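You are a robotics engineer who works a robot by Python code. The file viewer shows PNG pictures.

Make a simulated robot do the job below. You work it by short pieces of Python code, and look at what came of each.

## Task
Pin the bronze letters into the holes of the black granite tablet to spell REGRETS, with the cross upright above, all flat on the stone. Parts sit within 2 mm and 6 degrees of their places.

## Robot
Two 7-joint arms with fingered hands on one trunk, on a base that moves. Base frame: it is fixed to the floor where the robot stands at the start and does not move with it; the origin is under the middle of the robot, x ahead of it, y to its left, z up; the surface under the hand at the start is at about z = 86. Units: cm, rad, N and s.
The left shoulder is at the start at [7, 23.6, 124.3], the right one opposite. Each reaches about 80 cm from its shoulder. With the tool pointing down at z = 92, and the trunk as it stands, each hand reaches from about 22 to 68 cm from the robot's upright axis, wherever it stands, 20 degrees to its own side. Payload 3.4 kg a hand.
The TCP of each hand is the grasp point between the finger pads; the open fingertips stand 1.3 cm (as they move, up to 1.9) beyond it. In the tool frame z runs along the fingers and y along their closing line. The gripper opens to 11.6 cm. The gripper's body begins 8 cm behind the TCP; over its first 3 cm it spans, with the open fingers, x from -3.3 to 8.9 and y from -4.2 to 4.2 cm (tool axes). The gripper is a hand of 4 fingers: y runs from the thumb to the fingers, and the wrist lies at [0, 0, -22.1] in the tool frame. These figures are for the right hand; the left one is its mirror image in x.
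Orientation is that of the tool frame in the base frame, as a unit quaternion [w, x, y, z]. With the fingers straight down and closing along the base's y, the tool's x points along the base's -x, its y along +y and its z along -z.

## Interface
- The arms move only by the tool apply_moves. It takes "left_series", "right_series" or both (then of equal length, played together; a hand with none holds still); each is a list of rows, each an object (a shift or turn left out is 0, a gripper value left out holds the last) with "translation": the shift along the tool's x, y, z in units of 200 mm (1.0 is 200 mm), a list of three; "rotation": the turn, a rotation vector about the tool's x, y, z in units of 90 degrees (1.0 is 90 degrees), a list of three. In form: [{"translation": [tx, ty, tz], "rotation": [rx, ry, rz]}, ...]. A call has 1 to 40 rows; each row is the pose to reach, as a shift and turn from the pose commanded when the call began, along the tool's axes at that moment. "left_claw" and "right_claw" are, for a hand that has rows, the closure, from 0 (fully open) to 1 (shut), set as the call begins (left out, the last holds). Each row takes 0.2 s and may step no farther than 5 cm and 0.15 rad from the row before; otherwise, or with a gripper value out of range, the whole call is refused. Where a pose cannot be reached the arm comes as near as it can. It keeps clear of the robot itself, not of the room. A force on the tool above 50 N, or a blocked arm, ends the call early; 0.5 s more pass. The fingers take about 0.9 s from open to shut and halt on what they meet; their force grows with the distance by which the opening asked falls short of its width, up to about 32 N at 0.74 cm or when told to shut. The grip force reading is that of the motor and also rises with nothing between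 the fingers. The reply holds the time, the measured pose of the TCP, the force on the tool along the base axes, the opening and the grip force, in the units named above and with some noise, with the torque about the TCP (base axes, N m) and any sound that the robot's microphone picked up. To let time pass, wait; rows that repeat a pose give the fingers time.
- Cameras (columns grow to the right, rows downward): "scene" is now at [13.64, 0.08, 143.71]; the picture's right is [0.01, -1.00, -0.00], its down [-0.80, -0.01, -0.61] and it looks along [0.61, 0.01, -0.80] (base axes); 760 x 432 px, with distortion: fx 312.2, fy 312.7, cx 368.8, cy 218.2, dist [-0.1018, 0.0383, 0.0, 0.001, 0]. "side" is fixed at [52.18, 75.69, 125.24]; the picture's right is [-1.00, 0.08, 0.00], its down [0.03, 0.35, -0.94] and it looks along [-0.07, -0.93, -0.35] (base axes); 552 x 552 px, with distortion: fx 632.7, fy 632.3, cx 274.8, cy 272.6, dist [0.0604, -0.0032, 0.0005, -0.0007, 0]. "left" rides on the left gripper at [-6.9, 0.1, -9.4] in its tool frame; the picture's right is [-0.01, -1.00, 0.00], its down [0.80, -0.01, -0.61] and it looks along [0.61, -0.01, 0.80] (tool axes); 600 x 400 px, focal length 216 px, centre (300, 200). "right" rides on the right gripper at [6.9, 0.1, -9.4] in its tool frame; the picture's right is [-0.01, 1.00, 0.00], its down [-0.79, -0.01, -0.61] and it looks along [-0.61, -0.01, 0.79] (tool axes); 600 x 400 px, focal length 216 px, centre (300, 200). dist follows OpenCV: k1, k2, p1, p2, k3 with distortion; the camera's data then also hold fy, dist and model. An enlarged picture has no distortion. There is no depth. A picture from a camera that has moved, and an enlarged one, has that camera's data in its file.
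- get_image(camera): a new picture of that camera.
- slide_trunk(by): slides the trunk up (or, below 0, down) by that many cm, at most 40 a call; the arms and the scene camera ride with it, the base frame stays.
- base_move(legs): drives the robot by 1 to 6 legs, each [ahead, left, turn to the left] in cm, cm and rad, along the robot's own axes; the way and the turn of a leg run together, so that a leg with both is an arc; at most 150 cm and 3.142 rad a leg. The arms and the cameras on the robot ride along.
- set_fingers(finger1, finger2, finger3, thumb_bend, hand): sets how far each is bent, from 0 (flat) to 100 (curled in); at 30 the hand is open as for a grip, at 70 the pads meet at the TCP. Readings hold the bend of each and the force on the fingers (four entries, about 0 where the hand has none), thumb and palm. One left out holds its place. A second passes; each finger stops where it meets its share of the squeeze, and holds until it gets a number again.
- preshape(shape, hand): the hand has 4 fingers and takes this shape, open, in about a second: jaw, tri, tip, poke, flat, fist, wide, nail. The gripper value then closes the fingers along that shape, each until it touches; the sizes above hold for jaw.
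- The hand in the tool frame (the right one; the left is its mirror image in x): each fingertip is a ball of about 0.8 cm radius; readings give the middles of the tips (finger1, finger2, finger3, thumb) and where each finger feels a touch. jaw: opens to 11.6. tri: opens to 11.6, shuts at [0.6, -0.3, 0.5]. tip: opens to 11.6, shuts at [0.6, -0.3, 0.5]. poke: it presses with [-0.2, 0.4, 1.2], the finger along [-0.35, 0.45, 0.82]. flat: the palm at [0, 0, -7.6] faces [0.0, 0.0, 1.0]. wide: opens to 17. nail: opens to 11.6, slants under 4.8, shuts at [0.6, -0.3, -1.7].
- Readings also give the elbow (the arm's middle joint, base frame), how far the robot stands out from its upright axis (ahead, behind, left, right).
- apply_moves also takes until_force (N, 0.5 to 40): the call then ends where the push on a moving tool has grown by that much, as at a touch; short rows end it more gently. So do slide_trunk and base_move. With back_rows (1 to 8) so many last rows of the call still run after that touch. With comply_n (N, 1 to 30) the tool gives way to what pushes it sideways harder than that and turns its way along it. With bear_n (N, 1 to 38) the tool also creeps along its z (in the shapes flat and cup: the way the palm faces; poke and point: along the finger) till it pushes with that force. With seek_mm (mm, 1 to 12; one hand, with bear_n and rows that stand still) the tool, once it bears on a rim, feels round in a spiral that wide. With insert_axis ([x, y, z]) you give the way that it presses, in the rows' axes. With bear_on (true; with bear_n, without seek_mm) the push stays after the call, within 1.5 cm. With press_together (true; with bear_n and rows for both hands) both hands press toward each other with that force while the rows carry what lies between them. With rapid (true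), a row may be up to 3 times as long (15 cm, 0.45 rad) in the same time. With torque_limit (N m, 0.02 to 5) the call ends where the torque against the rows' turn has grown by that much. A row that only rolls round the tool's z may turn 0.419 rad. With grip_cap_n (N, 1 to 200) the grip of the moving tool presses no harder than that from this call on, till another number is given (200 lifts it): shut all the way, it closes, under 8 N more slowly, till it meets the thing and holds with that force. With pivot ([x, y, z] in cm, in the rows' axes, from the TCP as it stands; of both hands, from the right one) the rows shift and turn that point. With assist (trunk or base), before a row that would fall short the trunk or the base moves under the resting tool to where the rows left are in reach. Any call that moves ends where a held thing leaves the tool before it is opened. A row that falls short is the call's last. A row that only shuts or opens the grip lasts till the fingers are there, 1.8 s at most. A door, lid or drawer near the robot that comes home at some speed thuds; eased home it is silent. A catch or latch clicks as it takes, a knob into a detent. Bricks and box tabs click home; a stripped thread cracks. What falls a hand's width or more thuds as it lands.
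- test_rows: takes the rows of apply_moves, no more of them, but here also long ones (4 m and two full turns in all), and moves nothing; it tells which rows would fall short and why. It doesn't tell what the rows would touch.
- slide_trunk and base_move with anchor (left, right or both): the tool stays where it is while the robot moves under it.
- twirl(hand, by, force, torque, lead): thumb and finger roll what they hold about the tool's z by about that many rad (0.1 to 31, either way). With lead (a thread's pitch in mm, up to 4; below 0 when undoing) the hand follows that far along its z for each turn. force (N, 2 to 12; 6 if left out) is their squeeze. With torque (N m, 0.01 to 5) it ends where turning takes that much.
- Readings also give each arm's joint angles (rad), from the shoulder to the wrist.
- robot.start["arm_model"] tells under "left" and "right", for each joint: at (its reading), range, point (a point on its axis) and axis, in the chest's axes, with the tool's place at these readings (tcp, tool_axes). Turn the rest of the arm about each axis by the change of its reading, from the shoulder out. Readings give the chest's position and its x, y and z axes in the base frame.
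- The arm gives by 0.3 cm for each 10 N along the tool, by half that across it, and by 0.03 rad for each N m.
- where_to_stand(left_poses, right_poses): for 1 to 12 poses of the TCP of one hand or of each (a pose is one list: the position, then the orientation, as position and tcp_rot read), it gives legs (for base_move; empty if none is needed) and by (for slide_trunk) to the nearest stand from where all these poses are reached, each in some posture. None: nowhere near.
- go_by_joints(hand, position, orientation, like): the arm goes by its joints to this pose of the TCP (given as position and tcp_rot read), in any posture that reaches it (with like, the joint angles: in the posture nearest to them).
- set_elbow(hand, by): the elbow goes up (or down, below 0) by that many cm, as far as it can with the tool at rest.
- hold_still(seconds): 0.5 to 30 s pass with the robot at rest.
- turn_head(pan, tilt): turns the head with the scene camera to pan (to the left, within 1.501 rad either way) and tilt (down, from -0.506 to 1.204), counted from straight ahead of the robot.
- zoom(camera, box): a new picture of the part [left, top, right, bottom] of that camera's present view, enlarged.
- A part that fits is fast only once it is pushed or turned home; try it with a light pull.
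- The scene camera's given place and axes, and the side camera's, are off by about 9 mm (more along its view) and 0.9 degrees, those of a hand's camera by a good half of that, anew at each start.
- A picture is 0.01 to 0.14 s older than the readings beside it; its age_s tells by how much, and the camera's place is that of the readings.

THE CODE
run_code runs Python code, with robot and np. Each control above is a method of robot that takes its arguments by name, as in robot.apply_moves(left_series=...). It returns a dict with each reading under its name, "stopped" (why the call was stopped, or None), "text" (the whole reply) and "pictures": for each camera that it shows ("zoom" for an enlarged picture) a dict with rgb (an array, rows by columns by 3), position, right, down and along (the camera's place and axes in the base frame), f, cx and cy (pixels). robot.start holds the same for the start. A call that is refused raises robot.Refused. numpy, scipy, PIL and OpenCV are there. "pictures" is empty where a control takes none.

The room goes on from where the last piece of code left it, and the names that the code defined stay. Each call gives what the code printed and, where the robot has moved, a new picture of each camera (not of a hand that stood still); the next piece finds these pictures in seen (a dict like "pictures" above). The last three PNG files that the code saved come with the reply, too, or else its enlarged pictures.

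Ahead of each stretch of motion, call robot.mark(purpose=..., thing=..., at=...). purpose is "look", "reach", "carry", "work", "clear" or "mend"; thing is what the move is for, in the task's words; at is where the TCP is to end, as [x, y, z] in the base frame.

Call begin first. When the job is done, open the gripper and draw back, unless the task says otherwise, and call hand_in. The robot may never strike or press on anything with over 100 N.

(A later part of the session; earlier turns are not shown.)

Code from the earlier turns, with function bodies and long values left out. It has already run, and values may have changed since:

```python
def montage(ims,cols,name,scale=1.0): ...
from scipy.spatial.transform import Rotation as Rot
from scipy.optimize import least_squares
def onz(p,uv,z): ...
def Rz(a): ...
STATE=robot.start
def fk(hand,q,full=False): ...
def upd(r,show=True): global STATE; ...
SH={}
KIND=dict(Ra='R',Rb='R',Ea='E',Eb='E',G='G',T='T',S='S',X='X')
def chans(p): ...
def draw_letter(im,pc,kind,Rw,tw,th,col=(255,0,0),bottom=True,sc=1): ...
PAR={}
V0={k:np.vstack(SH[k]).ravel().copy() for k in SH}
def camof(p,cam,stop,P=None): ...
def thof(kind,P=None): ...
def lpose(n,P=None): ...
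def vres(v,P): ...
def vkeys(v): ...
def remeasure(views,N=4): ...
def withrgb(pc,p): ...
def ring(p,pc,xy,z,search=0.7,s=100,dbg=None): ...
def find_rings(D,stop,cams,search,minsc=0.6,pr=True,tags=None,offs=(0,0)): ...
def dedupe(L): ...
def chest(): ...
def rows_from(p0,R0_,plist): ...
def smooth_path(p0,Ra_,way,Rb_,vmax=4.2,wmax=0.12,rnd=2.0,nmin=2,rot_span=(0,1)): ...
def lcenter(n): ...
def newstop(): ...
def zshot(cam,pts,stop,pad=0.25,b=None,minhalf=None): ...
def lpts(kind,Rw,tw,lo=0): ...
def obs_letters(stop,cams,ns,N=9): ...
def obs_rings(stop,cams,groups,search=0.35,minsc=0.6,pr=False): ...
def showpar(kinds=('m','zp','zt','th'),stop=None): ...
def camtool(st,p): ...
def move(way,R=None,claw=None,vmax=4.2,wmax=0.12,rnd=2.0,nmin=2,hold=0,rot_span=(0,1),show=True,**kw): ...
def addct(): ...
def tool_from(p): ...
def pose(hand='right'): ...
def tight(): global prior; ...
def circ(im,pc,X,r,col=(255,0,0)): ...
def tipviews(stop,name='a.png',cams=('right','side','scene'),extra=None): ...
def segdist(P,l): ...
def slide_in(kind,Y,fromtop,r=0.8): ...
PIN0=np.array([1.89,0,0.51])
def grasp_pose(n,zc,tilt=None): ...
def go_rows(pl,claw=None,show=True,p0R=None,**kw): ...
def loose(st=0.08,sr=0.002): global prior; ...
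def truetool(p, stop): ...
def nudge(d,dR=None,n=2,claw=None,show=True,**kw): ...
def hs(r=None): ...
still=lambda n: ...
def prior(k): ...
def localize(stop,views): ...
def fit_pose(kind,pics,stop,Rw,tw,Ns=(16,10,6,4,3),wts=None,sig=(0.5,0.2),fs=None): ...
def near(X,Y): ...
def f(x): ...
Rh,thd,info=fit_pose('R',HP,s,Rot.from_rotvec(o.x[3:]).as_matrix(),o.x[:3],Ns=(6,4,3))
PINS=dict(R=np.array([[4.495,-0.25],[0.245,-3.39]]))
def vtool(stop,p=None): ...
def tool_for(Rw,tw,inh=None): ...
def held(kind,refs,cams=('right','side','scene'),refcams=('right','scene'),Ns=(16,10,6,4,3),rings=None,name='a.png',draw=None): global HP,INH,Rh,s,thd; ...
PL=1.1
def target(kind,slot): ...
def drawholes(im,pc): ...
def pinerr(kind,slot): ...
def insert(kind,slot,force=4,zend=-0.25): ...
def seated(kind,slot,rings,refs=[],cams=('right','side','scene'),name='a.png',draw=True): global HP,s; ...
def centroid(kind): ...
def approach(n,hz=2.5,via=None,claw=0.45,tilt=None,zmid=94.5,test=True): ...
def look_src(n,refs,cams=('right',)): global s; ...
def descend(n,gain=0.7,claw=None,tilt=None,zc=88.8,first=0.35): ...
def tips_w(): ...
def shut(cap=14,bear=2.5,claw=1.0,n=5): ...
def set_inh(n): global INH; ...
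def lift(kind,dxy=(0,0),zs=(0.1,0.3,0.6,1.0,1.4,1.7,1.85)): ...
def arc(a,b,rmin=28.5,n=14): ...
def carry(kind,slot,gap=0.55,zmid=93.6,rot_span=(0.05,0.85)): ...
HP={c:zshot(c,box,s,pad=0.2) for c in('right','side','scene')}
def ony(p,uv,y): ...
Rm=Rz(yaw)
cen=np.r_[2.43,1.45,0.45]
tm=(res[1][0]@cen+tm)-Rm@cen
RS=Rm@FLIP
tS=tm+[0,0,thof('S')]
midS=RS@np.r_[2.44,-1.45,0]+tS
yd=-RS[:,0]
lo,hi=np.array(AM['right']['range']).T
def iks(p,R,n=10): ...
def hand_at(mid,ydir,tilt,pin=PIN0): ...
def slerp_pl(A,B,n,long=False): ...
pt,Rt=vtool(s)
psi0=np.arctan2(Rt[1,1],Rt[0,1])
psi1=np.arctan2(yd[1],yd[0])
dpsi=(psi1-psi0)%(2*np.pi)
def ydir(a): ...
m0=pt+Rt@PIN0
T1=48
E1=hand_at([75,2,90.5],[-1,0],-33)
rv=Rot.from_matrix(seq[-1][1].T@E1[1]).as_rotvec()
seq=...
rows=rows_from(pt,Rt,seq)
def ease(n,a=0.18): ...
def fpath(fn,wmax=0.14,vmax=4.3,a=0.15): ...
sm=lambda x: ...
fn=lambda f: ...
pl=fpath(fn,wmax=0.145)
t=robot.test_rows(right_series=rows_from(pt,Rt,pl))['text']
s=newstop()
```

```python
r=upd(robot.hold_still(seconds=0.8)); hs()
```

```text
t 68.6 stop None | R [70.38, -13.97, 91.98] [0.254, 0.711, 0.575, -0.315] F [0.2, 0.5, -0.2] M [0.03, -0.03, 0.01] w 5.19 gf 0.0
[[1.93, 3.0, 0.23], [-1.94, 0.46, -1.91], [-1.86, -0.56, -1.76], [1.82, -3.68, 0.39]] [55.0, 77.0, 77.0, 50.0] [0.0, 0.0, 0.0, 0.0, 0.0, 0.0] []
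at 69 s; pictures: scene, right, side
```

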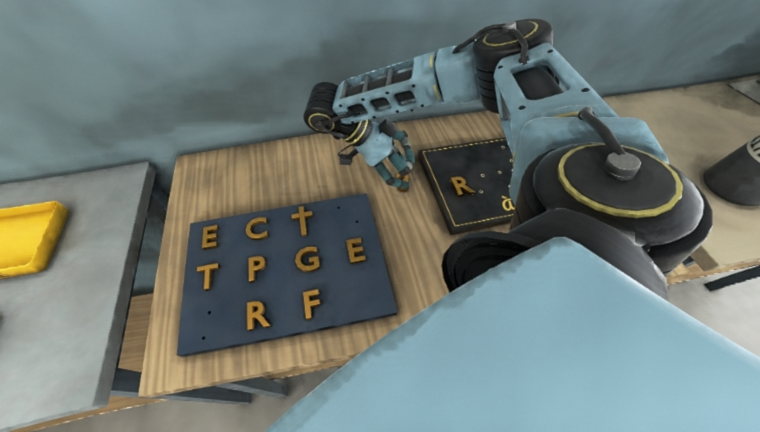

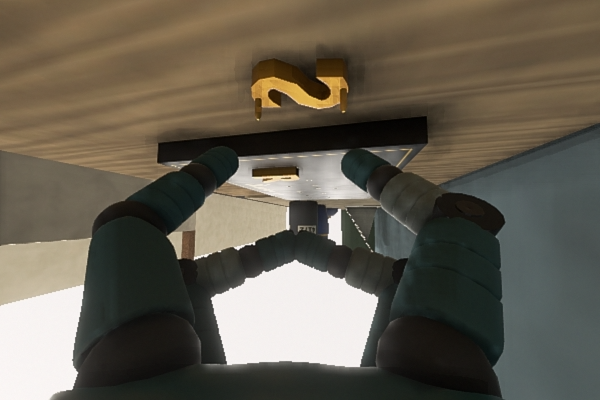

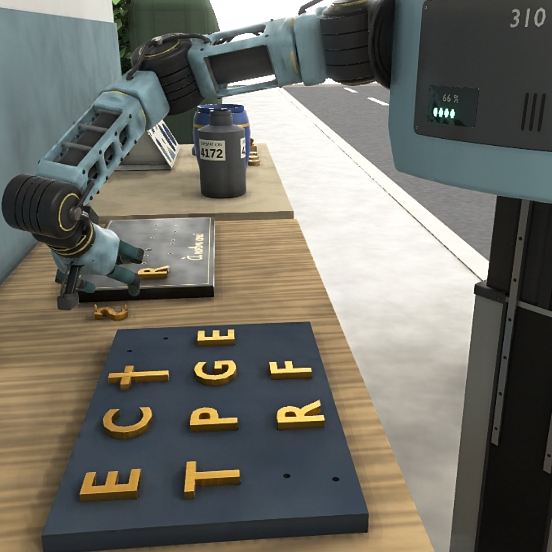

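```python
FULL={'Sd':(Rm,tm)}; KIND['Sd']='Sm'; PAR['V','Sm']=np.vstack(SH['Sm']).ravel(); V0['Sm']=PAR['V','Sm'].copy()
_lp=lpose
def lpose(n,P=None): return FULL[n] if n in FULL else _lp(n,P)
def ploc(stop,ns,cam='right'):
    nv=[]; b=robot.get_image(camera=cam)['pictures'][cam]
    for n in ns:
        k=KIND[n];Rw,tw=lpose(n); p=zshot(cam,lpts(k,Rw,tw,-1.2),stop,b=b)
        if p is None: continue
        nv.append(dict(stop=stop,cam=cam,n=n,p=p,M=None))
    for N in (16,9,5):
        remeasure(nv,N); localize1(stop,nv,N)
    print('ploc',PAR['s',cam,stop].round(3),[(v['n'],len(v['M']),round(float(np.median(np.abs(vres(v,PAR))))/0.3,2)) for v in nv if len(v['M'])]); return nv
def localize1(stop,vs,N):
    cam=vs[0]['cam']; PAR.setdefault(('s',cam,stop),np.zeros(6)); m,sg=prior(('s',cam,stop)); fs=0.3*max(1,N/4)
    def f(x):
        PAR['s',cam,stop]=x; r=np.concatenate([vres(v,PAR) for v in vs]); return np.r_[np.sign(r)*np.sqrt(np.log1p((r/fs)**2))*fs,x/sg]
    PAR['s',cam,stop]=least_squares(f,PAR['s',cam,stop].copy(),x_scale=sg).x
s=newstop(); nv=ploc(s,['Sd','R1']); pt,Rt=vtool(s)
PIN1=np.array([1.89,0,0.65]); pg,Rg=hand_at(np.r_[midS[:2],86.95],yd,T1,PIN1); print('err',pt-pg,Rot.from_matrix(Rt@Rg.T).as_rotvec())
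h=(pt-pg)[2]; hs_=[h-0.1,h-0.3]+list(np.arange(h-0.65,0.3,-0.35))+list(np.arange(0.2,-0.6,-0.1))
pl=[(np.r_[pt[:2]+(pg-pt)[:2]*min(1,(i+1)/3)*0.8,pg[2]+hh],Rg) for i,hh in enumerate(hs_)]
print(robot.test_rows(right_series=rows_from(pt,Rt,pl))['text'][:100])
r=go_rows(pl,p0R=(pt,Rt),until_force=2.5); hs()
s=newstop(); nv=ploc(s,['Sd']); pt,Rt=vtool(s); print('err',pt-pg); print([RS.T@(t_-tS) for t_ in tips_w()[[0,3]]]); tipviews(s)
```

```text
ploc [ 0.051  0.053 -0.076 -0.002  0.001 -0.001] [('Sd', 77, 0.18), ('R1', 76, 0.25)]
err [-0.163 -0.151  3.239] [ 0.006  0.002 -0.002]
every row is in reach
right fingertips at the last pose, as now bent (base frame): [[73.7, -13.2, 86
t 72.4 stop stopped in row 16 (right hand): the force on the tool changed by as much as was asked; the commanded pose now lies on the row's line, as far along as the tool got | R [70.57, -13.62, 88.73] [0.257, 0.709, 0.576, -0.315] F [1.7, -0.9, 4.6] M [0.05, 0.12, 0.01] w 5.9 gf 2.0
[[1.95, 3.67, 0.51], [-1.94, 0.46, -1.91], [-1.86, -0.56, -1.76], [1.87, -3.76, 0.49]] [50.0, 77.0, 77.0, 51.0] [0.0, 0.0, 0.0, 0.0, 4.2, 0.0] ['right_touch: [-, -, -, [2.28, -4.14, 1.41]]']
ploc [-0.013  0.001 -0.03  -0.    -0.    -0.   ] [('Sd', 39, 0.44)]
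err [-0.031  0.059 -0.145]
[array([-1.185, -1.228, -0.003]), array([ 6.245, -1.309, -0.065])]
at 72 s; pictures: scene, right, side, a.png
```

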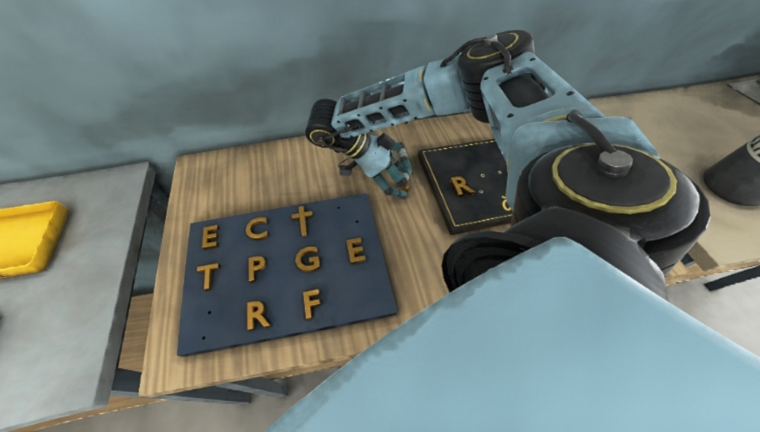

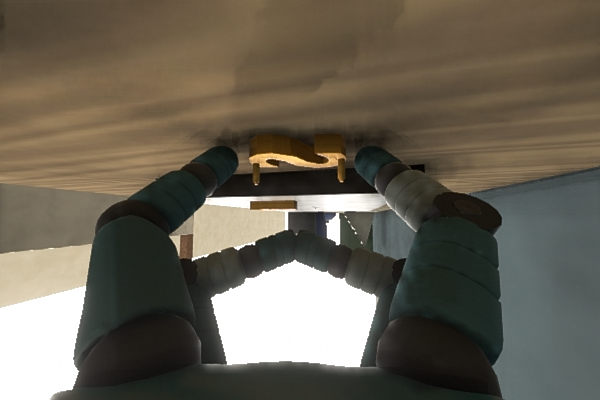

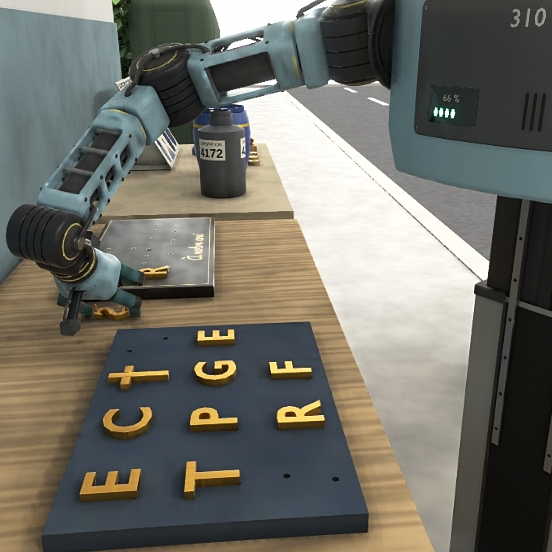

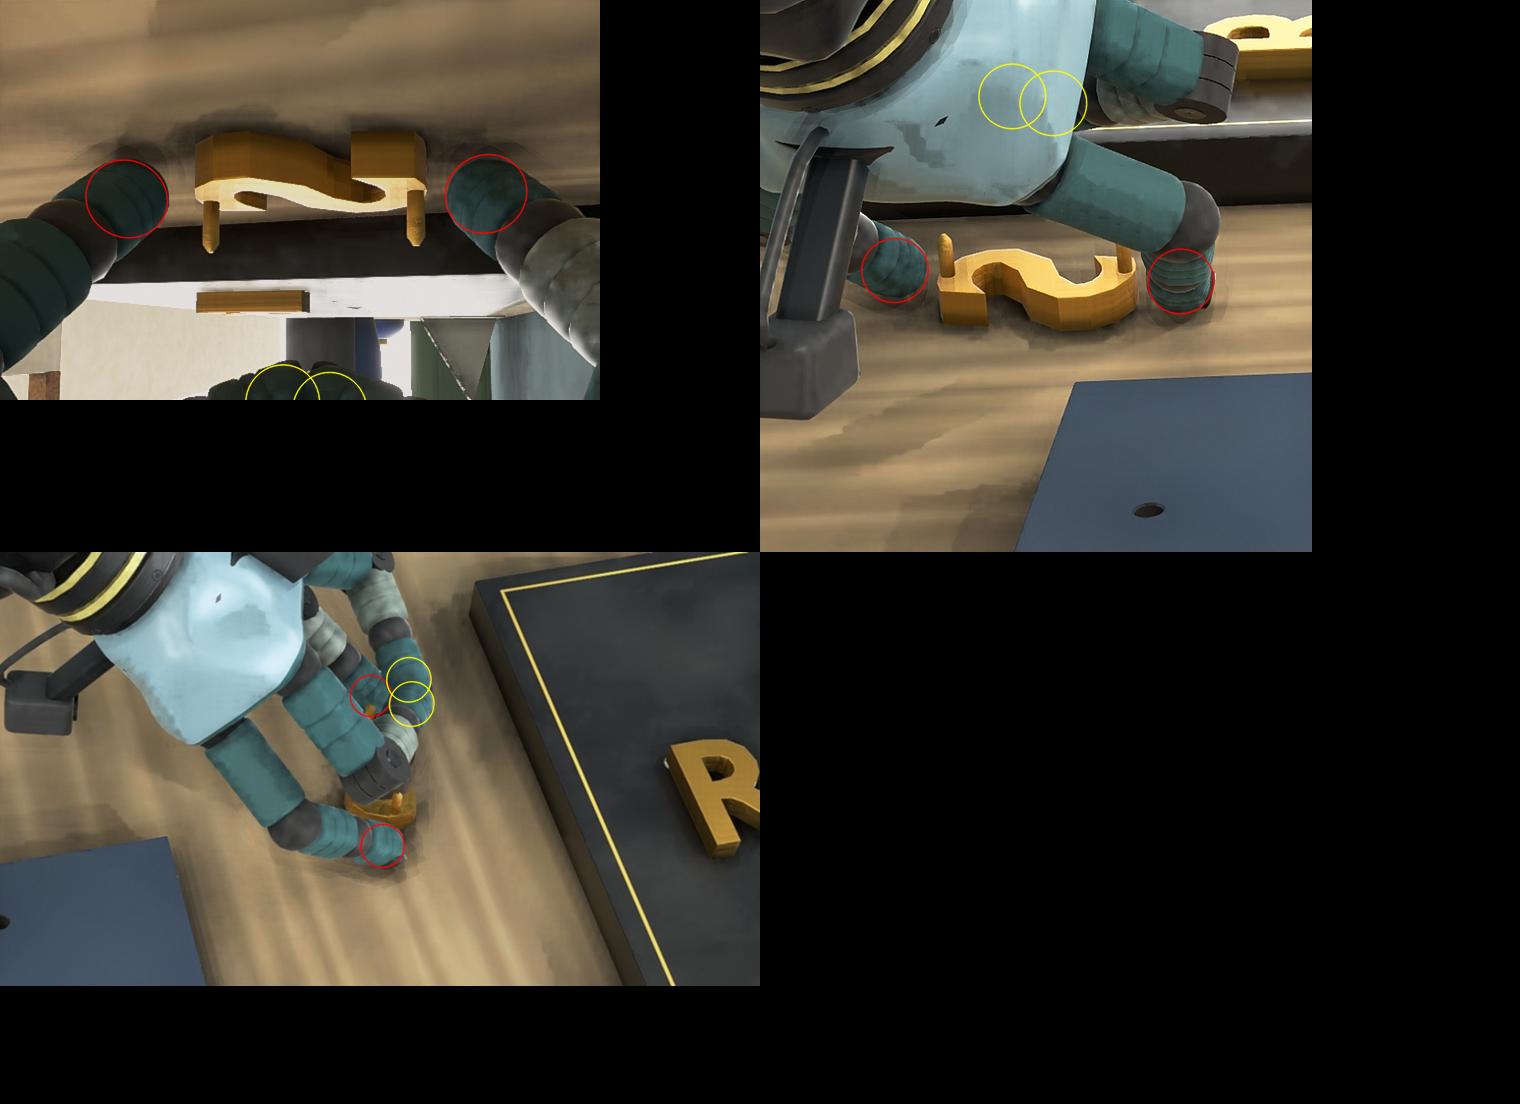

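```python
r=nudge([-0.01,-0.05,0.13],n=1); hs()
r=upd(robot.set_fingers(finger1=68,thumb_bend=68,hand='right')); hs()
r=upd(robot.hold_still(seconds=0.5)); hs()
p,R=pose(); INH=(R.T@Rm,R.T@(tm-p))
nv=held('Sm',['R1'],refcams=('scene',)); print([Rh.T@(t_-thd) for t_ in tips_w()[[0,3]]])
```

```text
t 73.2 stop None | R [70.43, -13.76, 88.79] [0.257, 0.71, 0.576, -0.314] F [0.8, 0.7, 0.9] M [0.01, 0.01, 0.01] w 5.92 gf 0.1
[[1.95, 3.67, 0.51], [-1.94, 0.46, -1.91], [-1.86, -0.56, -1.76], [1.85, -3.74, 0.36]] [50.0, 77.0, 77.0, 48.0] [0.0, 0.0, 0.0, 0.1, 0.0, 0.0] []
t 74.3 stop None | R [70.34, -13.7, 88.89] [0.258, 0.71, 0.576, -0.313] F [-1.1, 0.1, 4.5] M [0.01, -0.03, -0.01] w 4.4 gf 9.8
[[1.96, 3.6, 0.86], [-1.94, 0.46, -1.91], [-1.86, -0.56, -1.76], [1.76, -2.28, 0.79]] [50.0, 77.0, 77.0, 64.0] [8.5, 0.0, 0.0, 0.0, 9.7, 0.1] ['right_touch: [[1.93, 3.1, 0.8], -, -, [1.83, -1.81, 0.93]]']
t 74.8 stop None | R [70.36, -13.69, 88.89] [0.258, 0.71, 0.576, -0.313] F [-0.8, 0.6, 4.2] M [0.03, -0.02, 0.0] w 4.4 gf 9.3
[[1.96, 3.6, 0.86], [-1.94, 0.46, -1.91], [-1.86, -0.56, -1.76], [1.76, -2.28, 0.79]] [50.0, 77.0, 77.0, 65.0] [8.3, 0.0, 0.1, 0.0, 9.8, 0.0] ['right_touch: [[1.89, 3.06, 0.95], -, -, [1.79, -1.8, 0.97]]']
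scene R1 [-1. -1.] 0.96 186 | 
loc scene [0.0032, 0.0019, 0.0025, -0.0002, 0.0001, 0.0002] rms 0.089
letter [ 73.755 -12.093  86.152] rv [-0.    -0.008  2.947] {'right': (11, 1.0), 'side': (93, 0.18), 'scene': (3, 0.32)} 
 slip in hand [-0.097  0.363 -0.106] [-0.012  0.005 -0.011] tool [ 70.433 -13.711  88.99 ]
[array([-0.673,  1.589,  0.84 ]), array([5.209, 1.599, 0.996])]
at 75 s; pictures: scene, right, side, a.png
```

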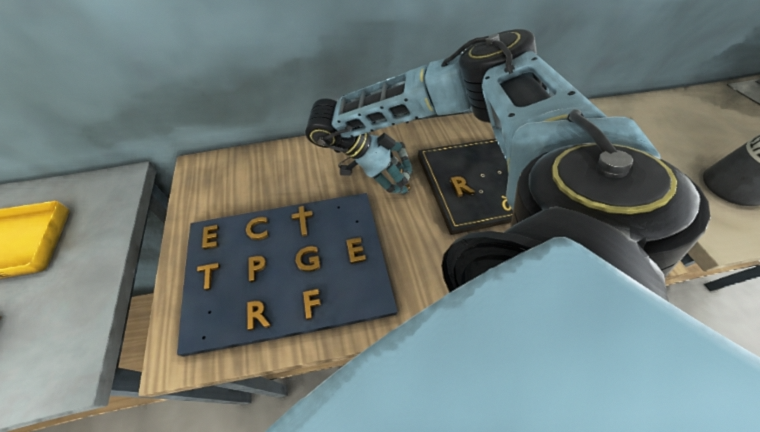

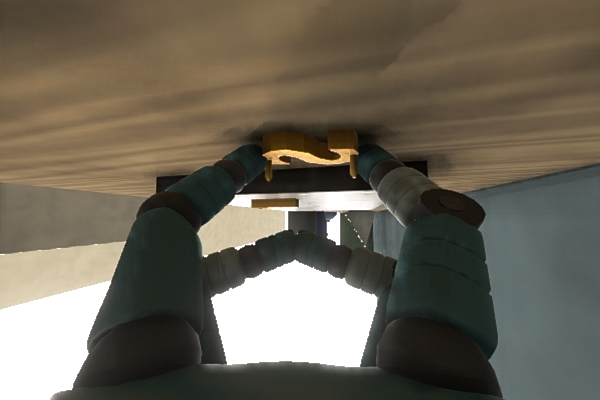

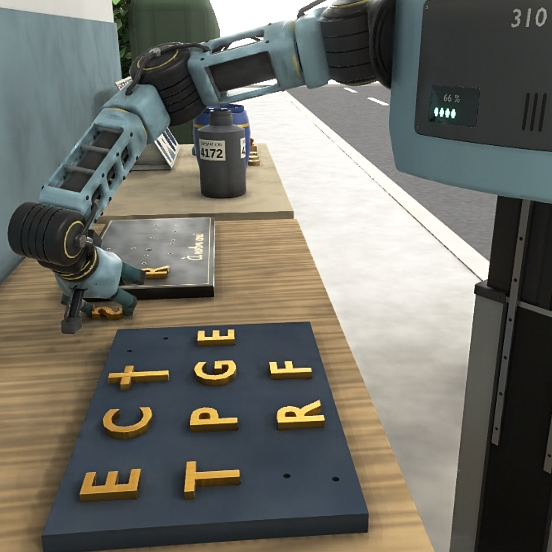

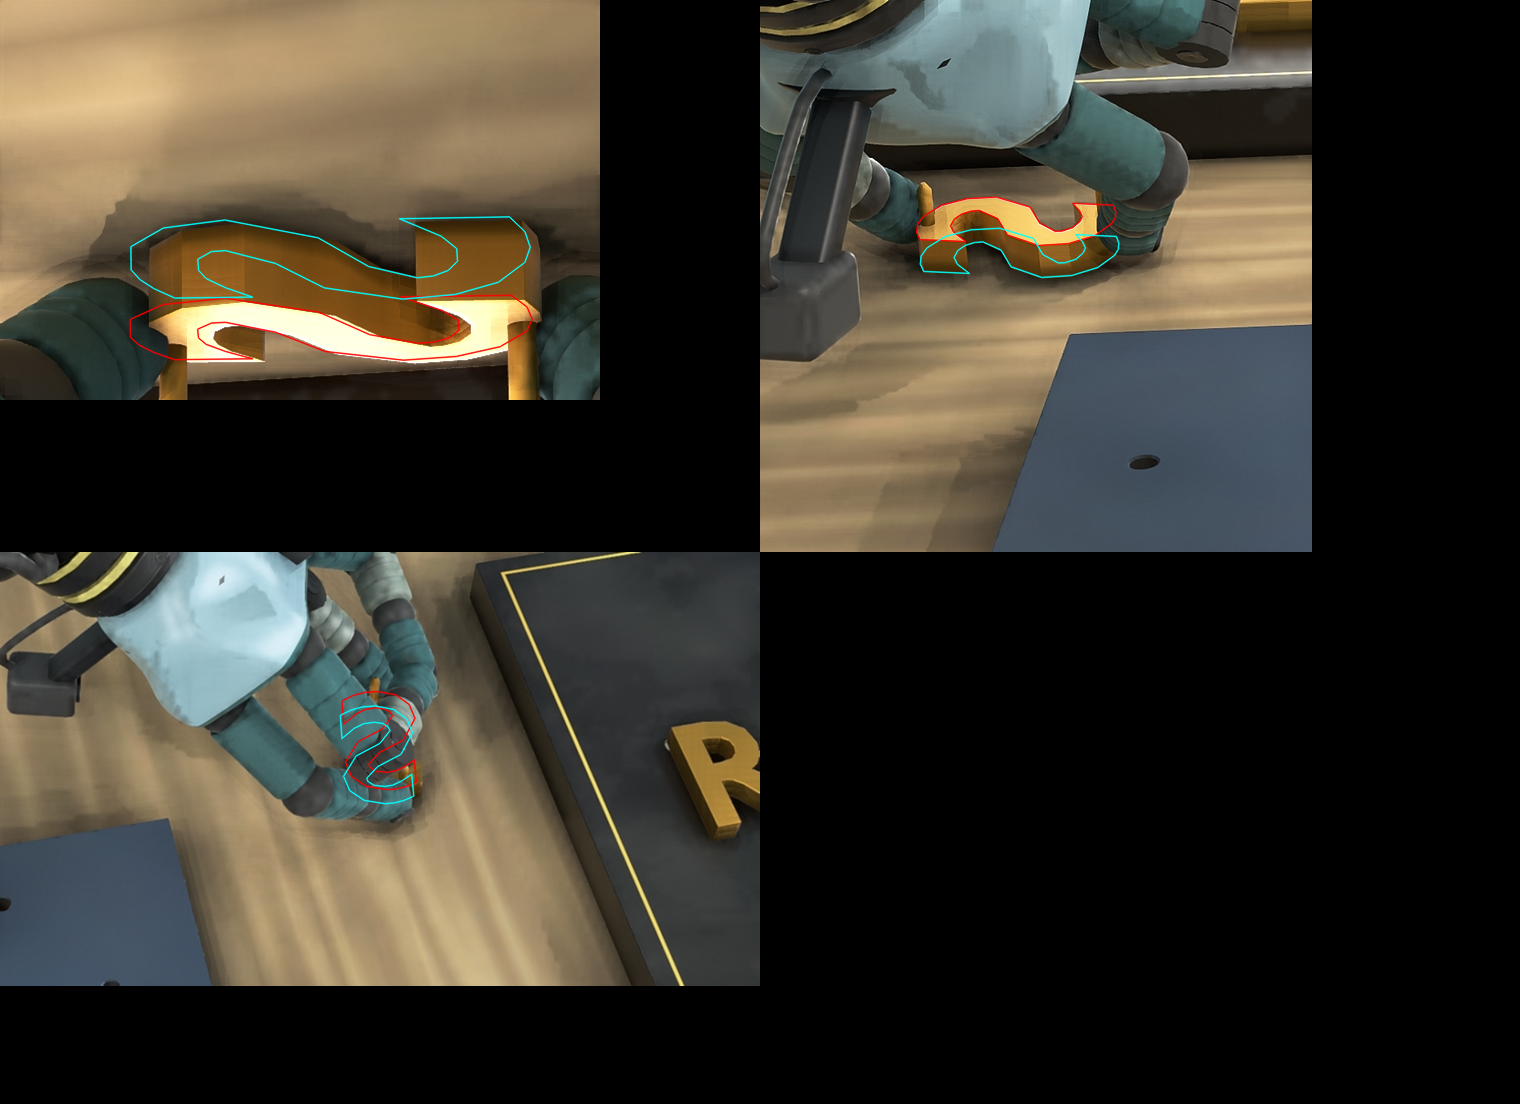

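```python
p,R=pose(); INH=(R.T@Rm,R.T@(tm+yd*0.62+[0,-0.1,0]-p))
def held2(kind,refs=(),cams=('right','side','scene'),Ns=(14,9,6,4,3),name='a.png',draw=None,sig=(0.3,0.1),refcam='right',rings=None):
    """fit held part; hand camera pose is refined jointly through the fixed side camera where no references are seen"""
    global INH,Rh,thd,HP,s
    s=newstop(); nv=[]
    if rings:
        nv,D=obs_rings(s,['right'],rings); print('rings',[v['h'] for v in nv])
        if nv: localize(s,nv)
    if refs:
        n2=ploc(s,refs,refcam)
        if nv and refcam=='right': localize(s,nv+[v for v in n2 if len(v['M'])])
        nv+=n2
    pt,Rt=vtool(s); Rh=Rt@INH[0]; thd=Rt@INH[1]+pt
    HP={c:zshot(c,lpts(kind,Rh,thd,lo=-1.8),s,pad=0.3) for c in cams}; HP={c:p for c,p in HP.items() if p is not None}
    Rh,thd,info=fit_pose(kind,HP,s,Rh,thd,Ns=Ns,sig=sig)
    new=(Rt.T@Rh,Rt.T@(thd-pt)); cen=np.r_[SH[kind][0].mean(0),0.5]
    print('letter',thd,'rv',Rot.from_matrix(Rh).as_rotvec(),info,'\n slip in hand',new[0]@cen+new[1]-INH[0]@cen-INH[1],Rot.from_matrix(new[0]@INH[0].T).as_rotvec(),'tool',pt)
    INH=new; ims=[]
    print(' tips in letter frame',[(INH[0].T@(np.array(STATE['right_fingertips'][i])-INH[1])).round(2).tolist() for i in(0,3)])
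    for c in HP:
        pc=camof(HP[c],c,s); im=draw_letter(np.array(HP[c]['rgb']).astype(np.uint8).copy(),pc,kind,Rh,thd,thof(kind))
        for pn in PINS.get(kind,[]): circ(im,pc,Rh@np.r_[pn,-PL+0.18]+thd,0.18,(0,255,0))
        if draw: draw(im,pc)
        ims.append(im)
    montage(ims,2,name); return nv
nv=held2('Sm',cams=('right','side'),Ns=(20,14,9,6,4,3))
```

```text
letter [ 73.896 -12.291  86.148] rv [-0.004 -0.003  2.951] {'right': (62, 0.19), 'side': (54, 1.5)} 
 slip in hand [-0.143 -0.095 -0.049] [-0.016  0.003 -0.011] tool [ 70.433 -13.711  88.99 ]
 tips in letter frame [[-0.49, 1.43, 0.84], [5.39, 1.41, 1.01]]
at 75 s; pictures: a.png
```

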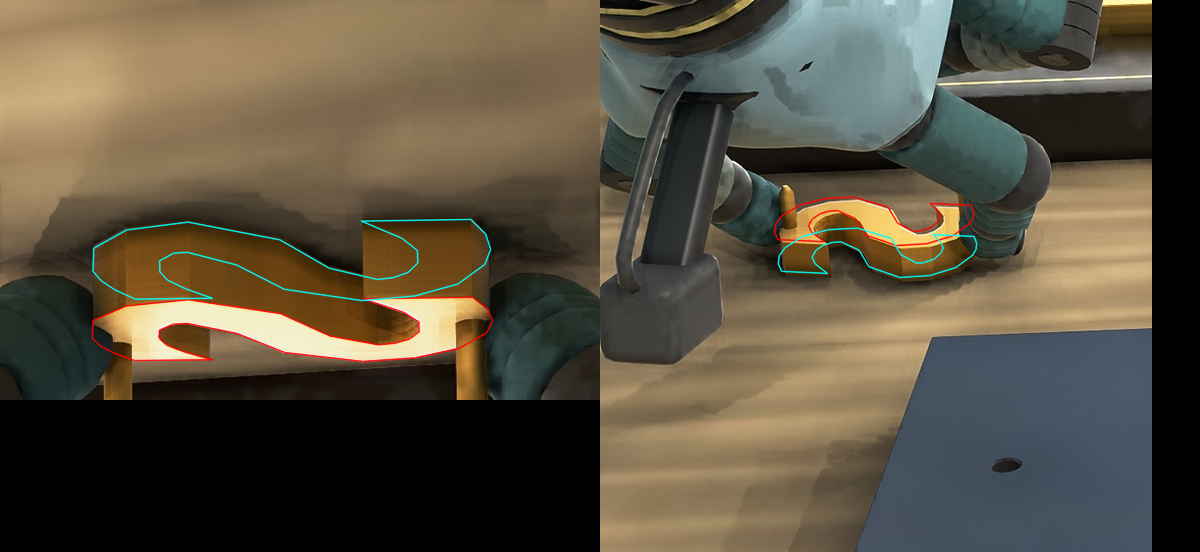

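```python
V=SH['Sm'][0]; V3=np.vstack([np.c_[V,np.full(len(V),z)] for z in(0,thof('S'))])
from scipy.spatial import ConvexHull
Hh=ConvexHull(V); 
for eq,sx in zip(Hh.equations,Hh.simplices):
    if eq[1]>0.9: print(eq,V[sx]); 
eq=max([(np.linalg.norm(V[sx[0]]-V[sx[1]]),tuple(e)) for e,sx in zip(Hh.equations,Hh.simplices) if e[1]>0.9])[1]; nrm=np.r_[eq[:2],0]
pt,Rt=vtool(s); Rl=Rz(Rot.from_matrix(Rh).as_rotvec()[2]); mid_l=np.mean([INH[0].T@(np.array(STATE['right_fingertips'][i])-INH[1]) for i in(0,3)],0)
midw=Rh@mid_l+thd; dz0=86.0-(Rh@np.r_[2.4,1.4,0]+thd)[2]; print('height bias',dz0)
ax=np.cross(Rh@nrm,[0,0,-1.]); ang=np.arccos((Rh@nrm)@[0,0,-1.]); ax/=np.linalg.norm(ax); print(ax,np.degrees(ang))
def tip_pose(f,gap):
    R=Rot.from_rotvec(ax*np.radians(85)*f).as_matrix()@Rh; t=midw-R@mid_l
    t[2]+=86.0-dz0+gap-(V3@R.T+t)[:,2].min(); return tool_for(R,t)
fs=[0,0.04,0.11,0.2,0.295,0.39,0.485,0.58,0.675,0.77,0.86,0.93,0.98,1.0]
pl=[tip_pose(f,0.3 if i==0 else 0.45) for i,f in enumerate(fs)]
FT=np.array(STATE['right_fingertips']); print([(FT@R.T+p)[:,2].round(2).tolist() for p,R in pl[::4]+pl[-1:]], (FT@pl[-1][1].T+pl[-1][0]))
t=robot.test_rows(right_series=rows_from(pt,Rt,pl))['text']; print(t[:100])
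if t.startswith('every'):
    r=go_rows(pl,p0R=(pt,Rt)); hs(); print(r['right_elbow'],r['right_joint angles'])
    nv=held2('Sm',refs=['X'],cams=('right','side'))
```

```text
[ 0.06   0.998 -2.905] [[4.515 2.639]
 [1.38  2.827]]
[-0.237  0.972 -2.42 ] [[0.68  2.657]
 [1.38  2.827]]
height bias -0.1389066783376336
[ 0.969 -0.248  0.   ] 89.85062408605518
[[87.29, 92.02, 91.86, 87.45], [88.0, 91.99, 91.79, 88.0], [88.32, 90.27, 90.1, 88.12], [88.19, 88.04, 87.92, 87.87], [88.17, 87.87, 87.76, 87.84]] [[ 74.089 -13.861  88.166]
 [ 69.862 -17.707  87.875]
 [ 68.917 -17.303  87.758]
 [ 68.354 -12.587  87.84 ]]
every row is in reach
right fingertips at the last pose, as now bent (base frame): [[74.1, -14.0, 87
t 76.7 stop stopped in row 8 (right hand): the held thing left the tool; the commanded pose is now the measured one | R [70.41, -14.6, 89.18] [0.104, 0.771, 0.619, -0.106] F [-0.3, -0.1, -0.1] M [0.02, -0.01, -0.01] w 1.6 gf 0.1
[[1.87, 1.85, 0.65], [-1.94, 0.46, -1.91], [-1.86, -0.56, -1.76], [1.81, -1.2, 0.59]] [62.0, 77.0, 77.0, 69.0] [0.1, 0.0, 0.1, 0.0, 0.0, 0.1] []
[54.79, -31.37, 122.51] [1.267, 1.435, -1.689, 1.855, -1.848, 1.454, -1.833]
Traceback (most recent call last):
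  File "code52", line 20, in <module>
    nv=held2('Sm',refs=['X'],cams=('right','side'))
  File "code51", line 11, in held2
    n2=ploc(s,refs,refcam)
  File "code49", line 12, in ploc
    remeasure(nv,N); localize1(stop,nv,N)
                     ~~~~~~~~~^^^^^^^^^^^
  File "code49", line 15, in localize1
    cam=vs[0]['cam']; PAR.setdefault(('s',cam,stop),np.zeros(6)); m,sg=prior(('s',cam,stop)); fs=0.3*max(1,N/4)
        ~~^^^
IndexError: list index out of range
at 77 s; pictures: scene, right, side
```

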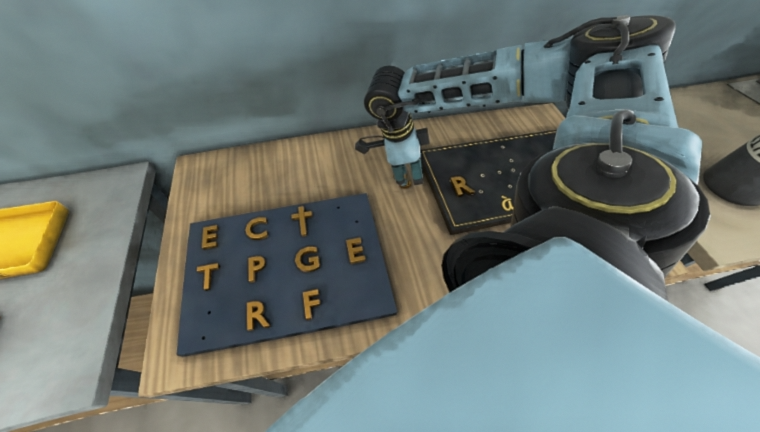

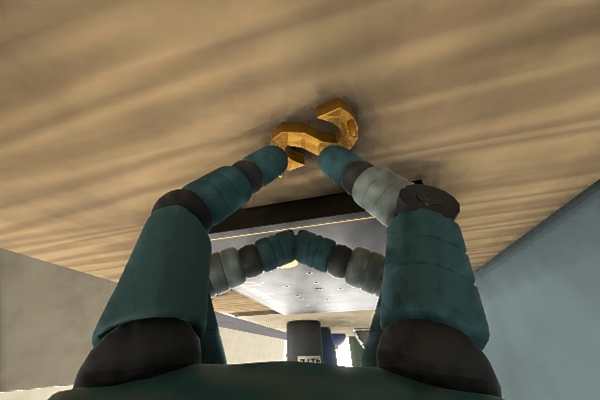

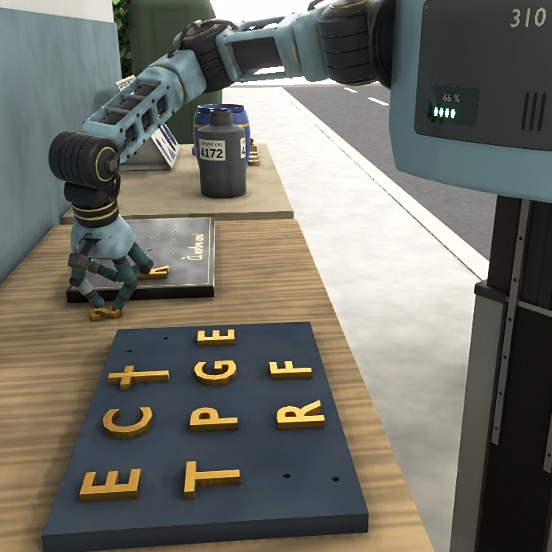

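```python
s=newstop(); b=robot.get_image(camera='right')['pictures']['right']; c0=onz(camof(b,'right',s),(315,132),86.7); print(c0)
box=c0+np.array([[3.5,2.5,-.8],[-3.5,-2.5,-.8],[3.5,-2.5,2.3],[-3.5,2.5,2.3]])
HP={c:zshot(c,box,s,pad=0.1) for c in('right','side','scene')}
montage([HP[c]['rgb'] for c in HP],2,'a.png'); print(tips_w())
```

```text
[ 71.769 -12.608  86.7  ]
[[ 72.455 -13.512  88.046]
 [ 70.373 -16.032  91.556]
 [ 69.389 -15.783  91.358]
 [ 69.467 -12.899  88.03 ]]
at 77 s; pictures: a.png
```

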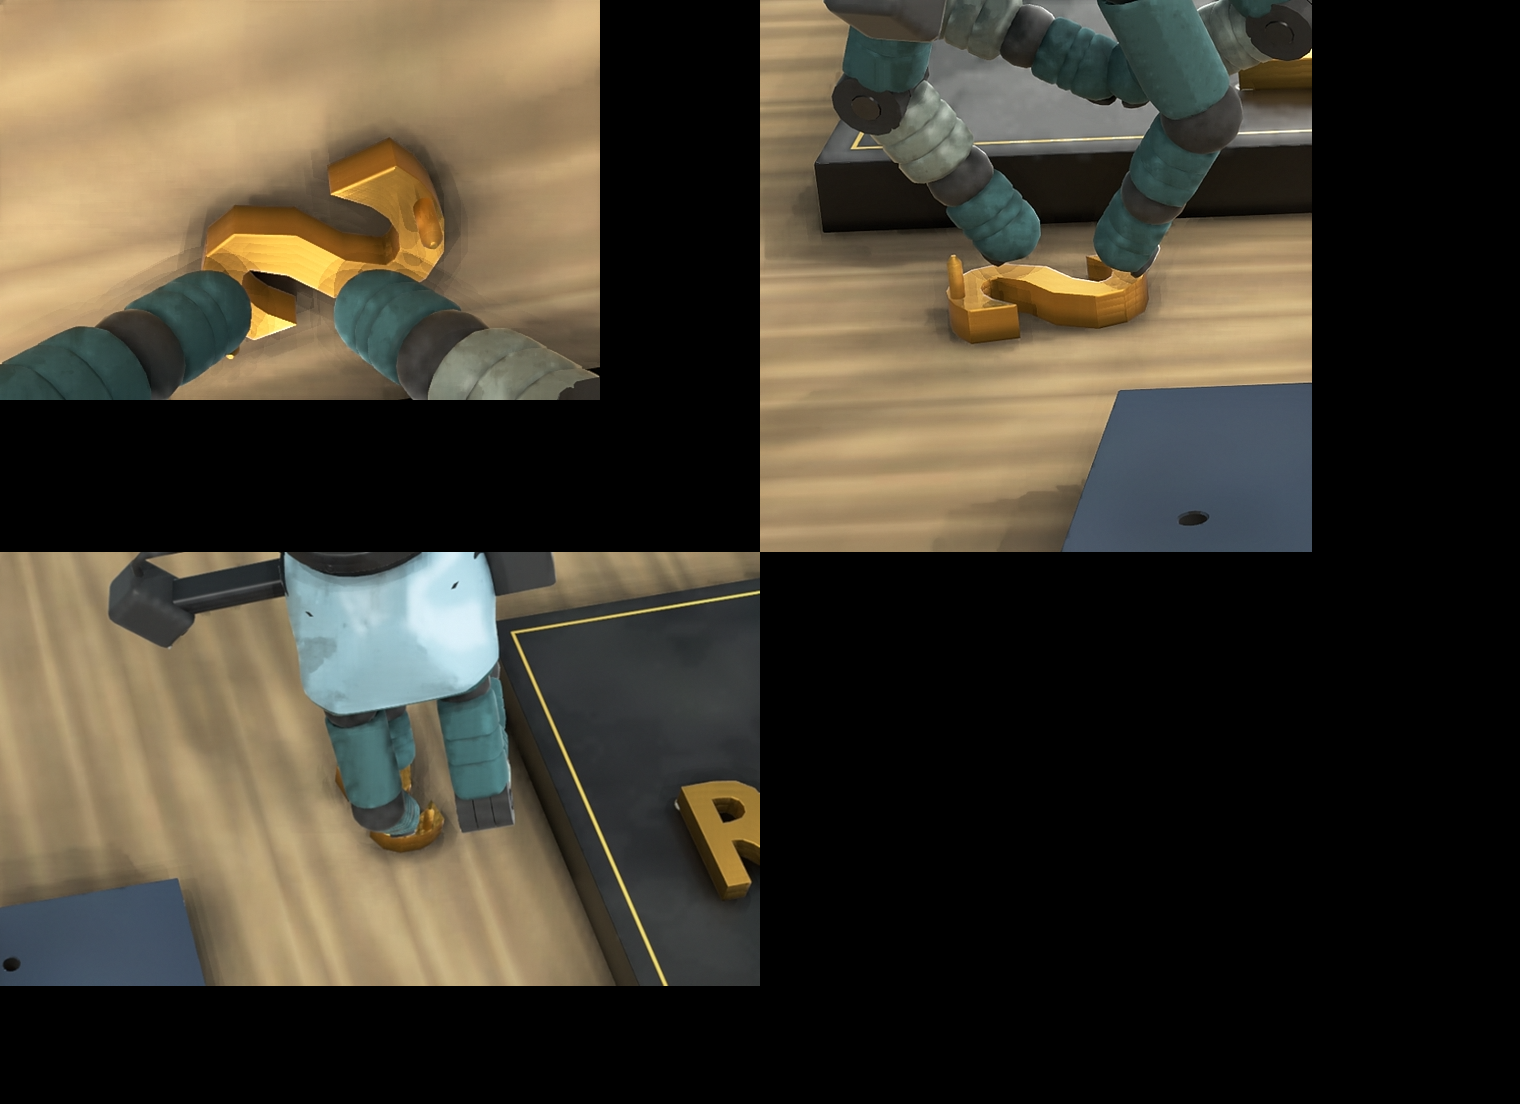

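```python
best=None
pcs=camof(HP['side'],'side',s); pcr=camof(HP['right'],'right',s)
pa=onz(pcr,(423,207),86.87); pa2=onz(pcs,(955-760,296),86.87); print(pa,pa2)
for dy in (0.25,0.35,0.45,0.55):
    R=Rz(2.931+dy); t=pa2*0.5+pa*0.5-R@np.r_[PINS['S'][1]*[1,-1],0]; t[2]=86.0
    R,t,info=fit_pose('Sm',{k:HP[k] for k in('right','side')},s,R,t,Ns=(20,14,9,5,3),sig=(0.3,0.1)); print(t,Rot.from_matrix(R).as_rotvec(),info)
    if best is None or info['right'][0]>best[2]: best=(R,t,info['right'][0])
R,t,_=best; yaw=np.arctan2(R[1,0],R[0,0]); Rm=Rz(yaw); tm=(R@cen+t)-Rm@cen; print('z',tm[2]); tm[2]=86.0; FULL['Sd']=(Rm,tm)
montage([draw_letter(np.array(HP[c]['rgb']).astype(np.uint8).copy(),camof(HP[c],c,s),'Sm',Rm,tm,thof('S')) for c in HP],2,'a.png')
a=Rm@np.array([5.6,1.3,0.92])+tm; b=Rm@np.array([-0.75,1.45,0.92])+tm; midS=(a+b)/2; yd=(b-a)/np.linalg.norm(b-a); print(midS,yd)
c,Rc=chest()
def ikbest(p,R,q0,dz=0):
    def f(q):
        T,RT=fk('right',q); return np.r_[(Rc.T@(p-c-[0,0,dz])-T)*3,Rot.from_matrix(Rc.T@R@RT.T).as_rotvec()*100,np.clip(0.5-np.minimum(q-lo,hi-q),0,None)**2]
    o=least_squares(f,q0); q=o.x; return round(np.minimum(q-lo,hi-q).min(),2),q.round(2).tolist(),(Rc@fk('right',q,True)[2][3]+c).round(0).tolist(),round(np.abs(o.fun[:6]).max(),2)
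for tl_ in (48,56):
    for dz in (0,8):
        print(tl_,dz,ikbest(*hand_at(midS+[0,0,0.5],yd,tl_,PIN1),np.array([1.335,1.033,-1.805,1.545,-1.848,1.9,-1.763]),dz))
```

```text
[ 73.543 -12.344  86.87 ] [ 73.695 -12.397  86.87 ]
[ 73.597 -11.314  85.97 ] [-0.004 -0.014 -2.918] {'right': (73, 0.15), 'side': (77, 0.53)}
[ 73.597 -11.314  85.97 ] [-0.004 -0.014 -2.918] {'right': (73, 0.15), 'side': (77, 0.53)}
[ 73.597 -11.314  85.97 ] [-0.004 -0.014 -2.918] {'right': (73, 0.15), 'side': (77, 0.53)}
[ 73.597 -11.314  85.97 ] [-0.004 -0.014 -2.918] {'right': (73, 0.15), 'side': (77, 0.53)}
z 85.9919846852395
[ 71.538 -13.188  86.92 ] [0.98  0.198 0.   ]
48 0 (np.float64(0.3), [1.56, 0.98, -2.22, 1.71, -1.98, 1.71, -1.89], [61.0, -21.0, 123.0], np.float64(0.0))
48 8 (np.float64(0.42), [1.28, 0.86, -2.12, 1.47, -2.05, 1.58, -1.87], [61.0, -18.0, 118.0], np.float64(0.0))
56 0 (np.float64(0.23), [1.54, 0.85, -2.28, 1.62, -1.95, 1.78, -1.84], [62.0, -17.0, 122.0], np.float64(0.0))
56 8 (np.float64(0.35), [1.26, 0.73, -2.18, 1.35, -2.02, 1.66, -1.85], [61.0, -15.0, 116.0], np.float64(0.0))
at 77 s; pictures: a.png
```

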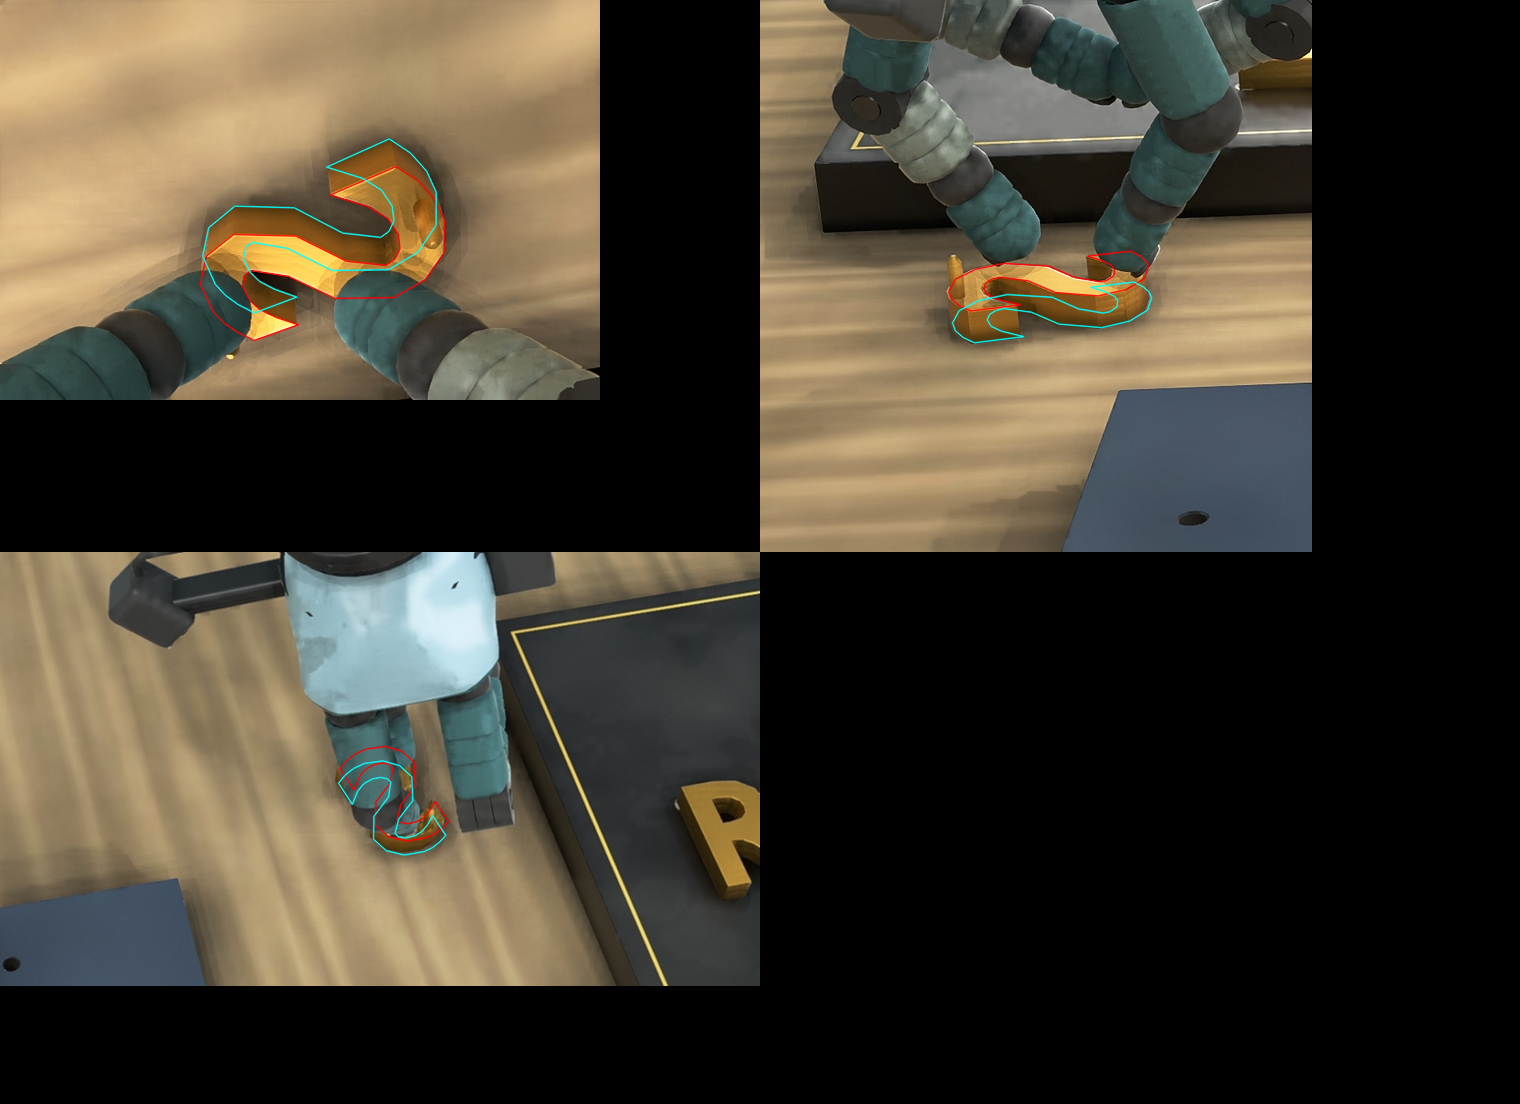

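```python
T1=51; PIN1=np.array([1.89,0,0.58])
pt,Rt=vtool(s); pg,Rg=hand_at(midS,yd,T1,PIN1)
robot.mark(purpose='mend',thing='bronze letter S (face down on the table)',at=[float(x) for x in pg])
m0=pt+Rt@PIN1; rv=Rot.from_matrix(Rg@Rt.T).as_rotvec()
def fn(f):
    R=Rot.from_rotvec(rv*f).as_matrix()@Rt; m=m0+(midS+[0,0,2.4]-m0)*np.array([sm((f-.2)/.8),sm((f-.2)/.8),min(1,f*3)]); return m-R@PIN1,R
pl=fpath(fn,wmax=0.13,a=0.25); print(len(pl))
t=robot.test_rows(right_series=rows_from(pt,Rt,pl+[(pg,Rg)]))['text']; print(t[:200])
if t.startswith('every'):
    r=go_rows(pl,p0R=(pt,Rt),grip_cap_n=12); hs(); print(r['right_elbow'],r['right_joint angles'])
    r=upd(robot.set_fingers(finger1=50,thumb_bend=50,hand='right')); hs()
    s=newstop(); nv=ploc(s,['Sd','R1']); pt,Rt=vtool(s); print('err',pt-pg,Rot.from_matrix(Rt@Rg.T).as_rotvec())
```

```text
8
every row is in reach
right fingertips at the last pose, as now bent (base frame): [[73.4, -12.8, 86.9], [72.0, -13.5, 91.4], [71.2, -13.8, 91.4], [70.4, -13.5, 87.0]]
t 78.6 stop None | R [71.66, -13.75, 91.22] [0.332, 0.571, 0.699, -0.273] F [0.4, -0.6, -0.1] M [0.0, 0.01, 0.02] w 1.6 gf 0.1
[[1.87, 1.85, 0.65], [-1.94, 0.46, -1.91], [-1.86, -0.56, -1.76], [1.81, -1.2, 0.59]] [62.0, 77.0, 77.0, 69.0] [0.0, 0.0, 0.0, 0.0, 0.0, 0.0] []
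[59.56, -22.97, 119.27] [1.279, 1.056, -1.817, 1.73, -2.152, 1.932, -1.963]
t 79.9 stop None | R [71.67, -13.76, 91.22] [0.332, 0.571, 0.699, -0.274] F [0.0, -0.2, -0.2] M [-0.01, 0.02, 0.01] w 5.57 gf 0.0
[[1.84, 3.42, 0.45], [-1.94, 0.46, -1.91], [-1.86, -0.56, -1.76], [1.84, -3.59, 0.48]] [52.0, 77.0, 77.0, 51.0] [0.1, 0.0, 0.0, 0.1, 0.0, 0.0] []
ploc [ 0.037  0.108  0.1   -0.001  0.001 -0.   ] [('Sd', 82, 0.15), ('R1', 15, 0.2)]
err [-0.079 -0.002  2.416] [0.001 0.002 0.001]
at 80 s; pictures: scene, right, side, 534_zoom.png, 535_zoom.png
```

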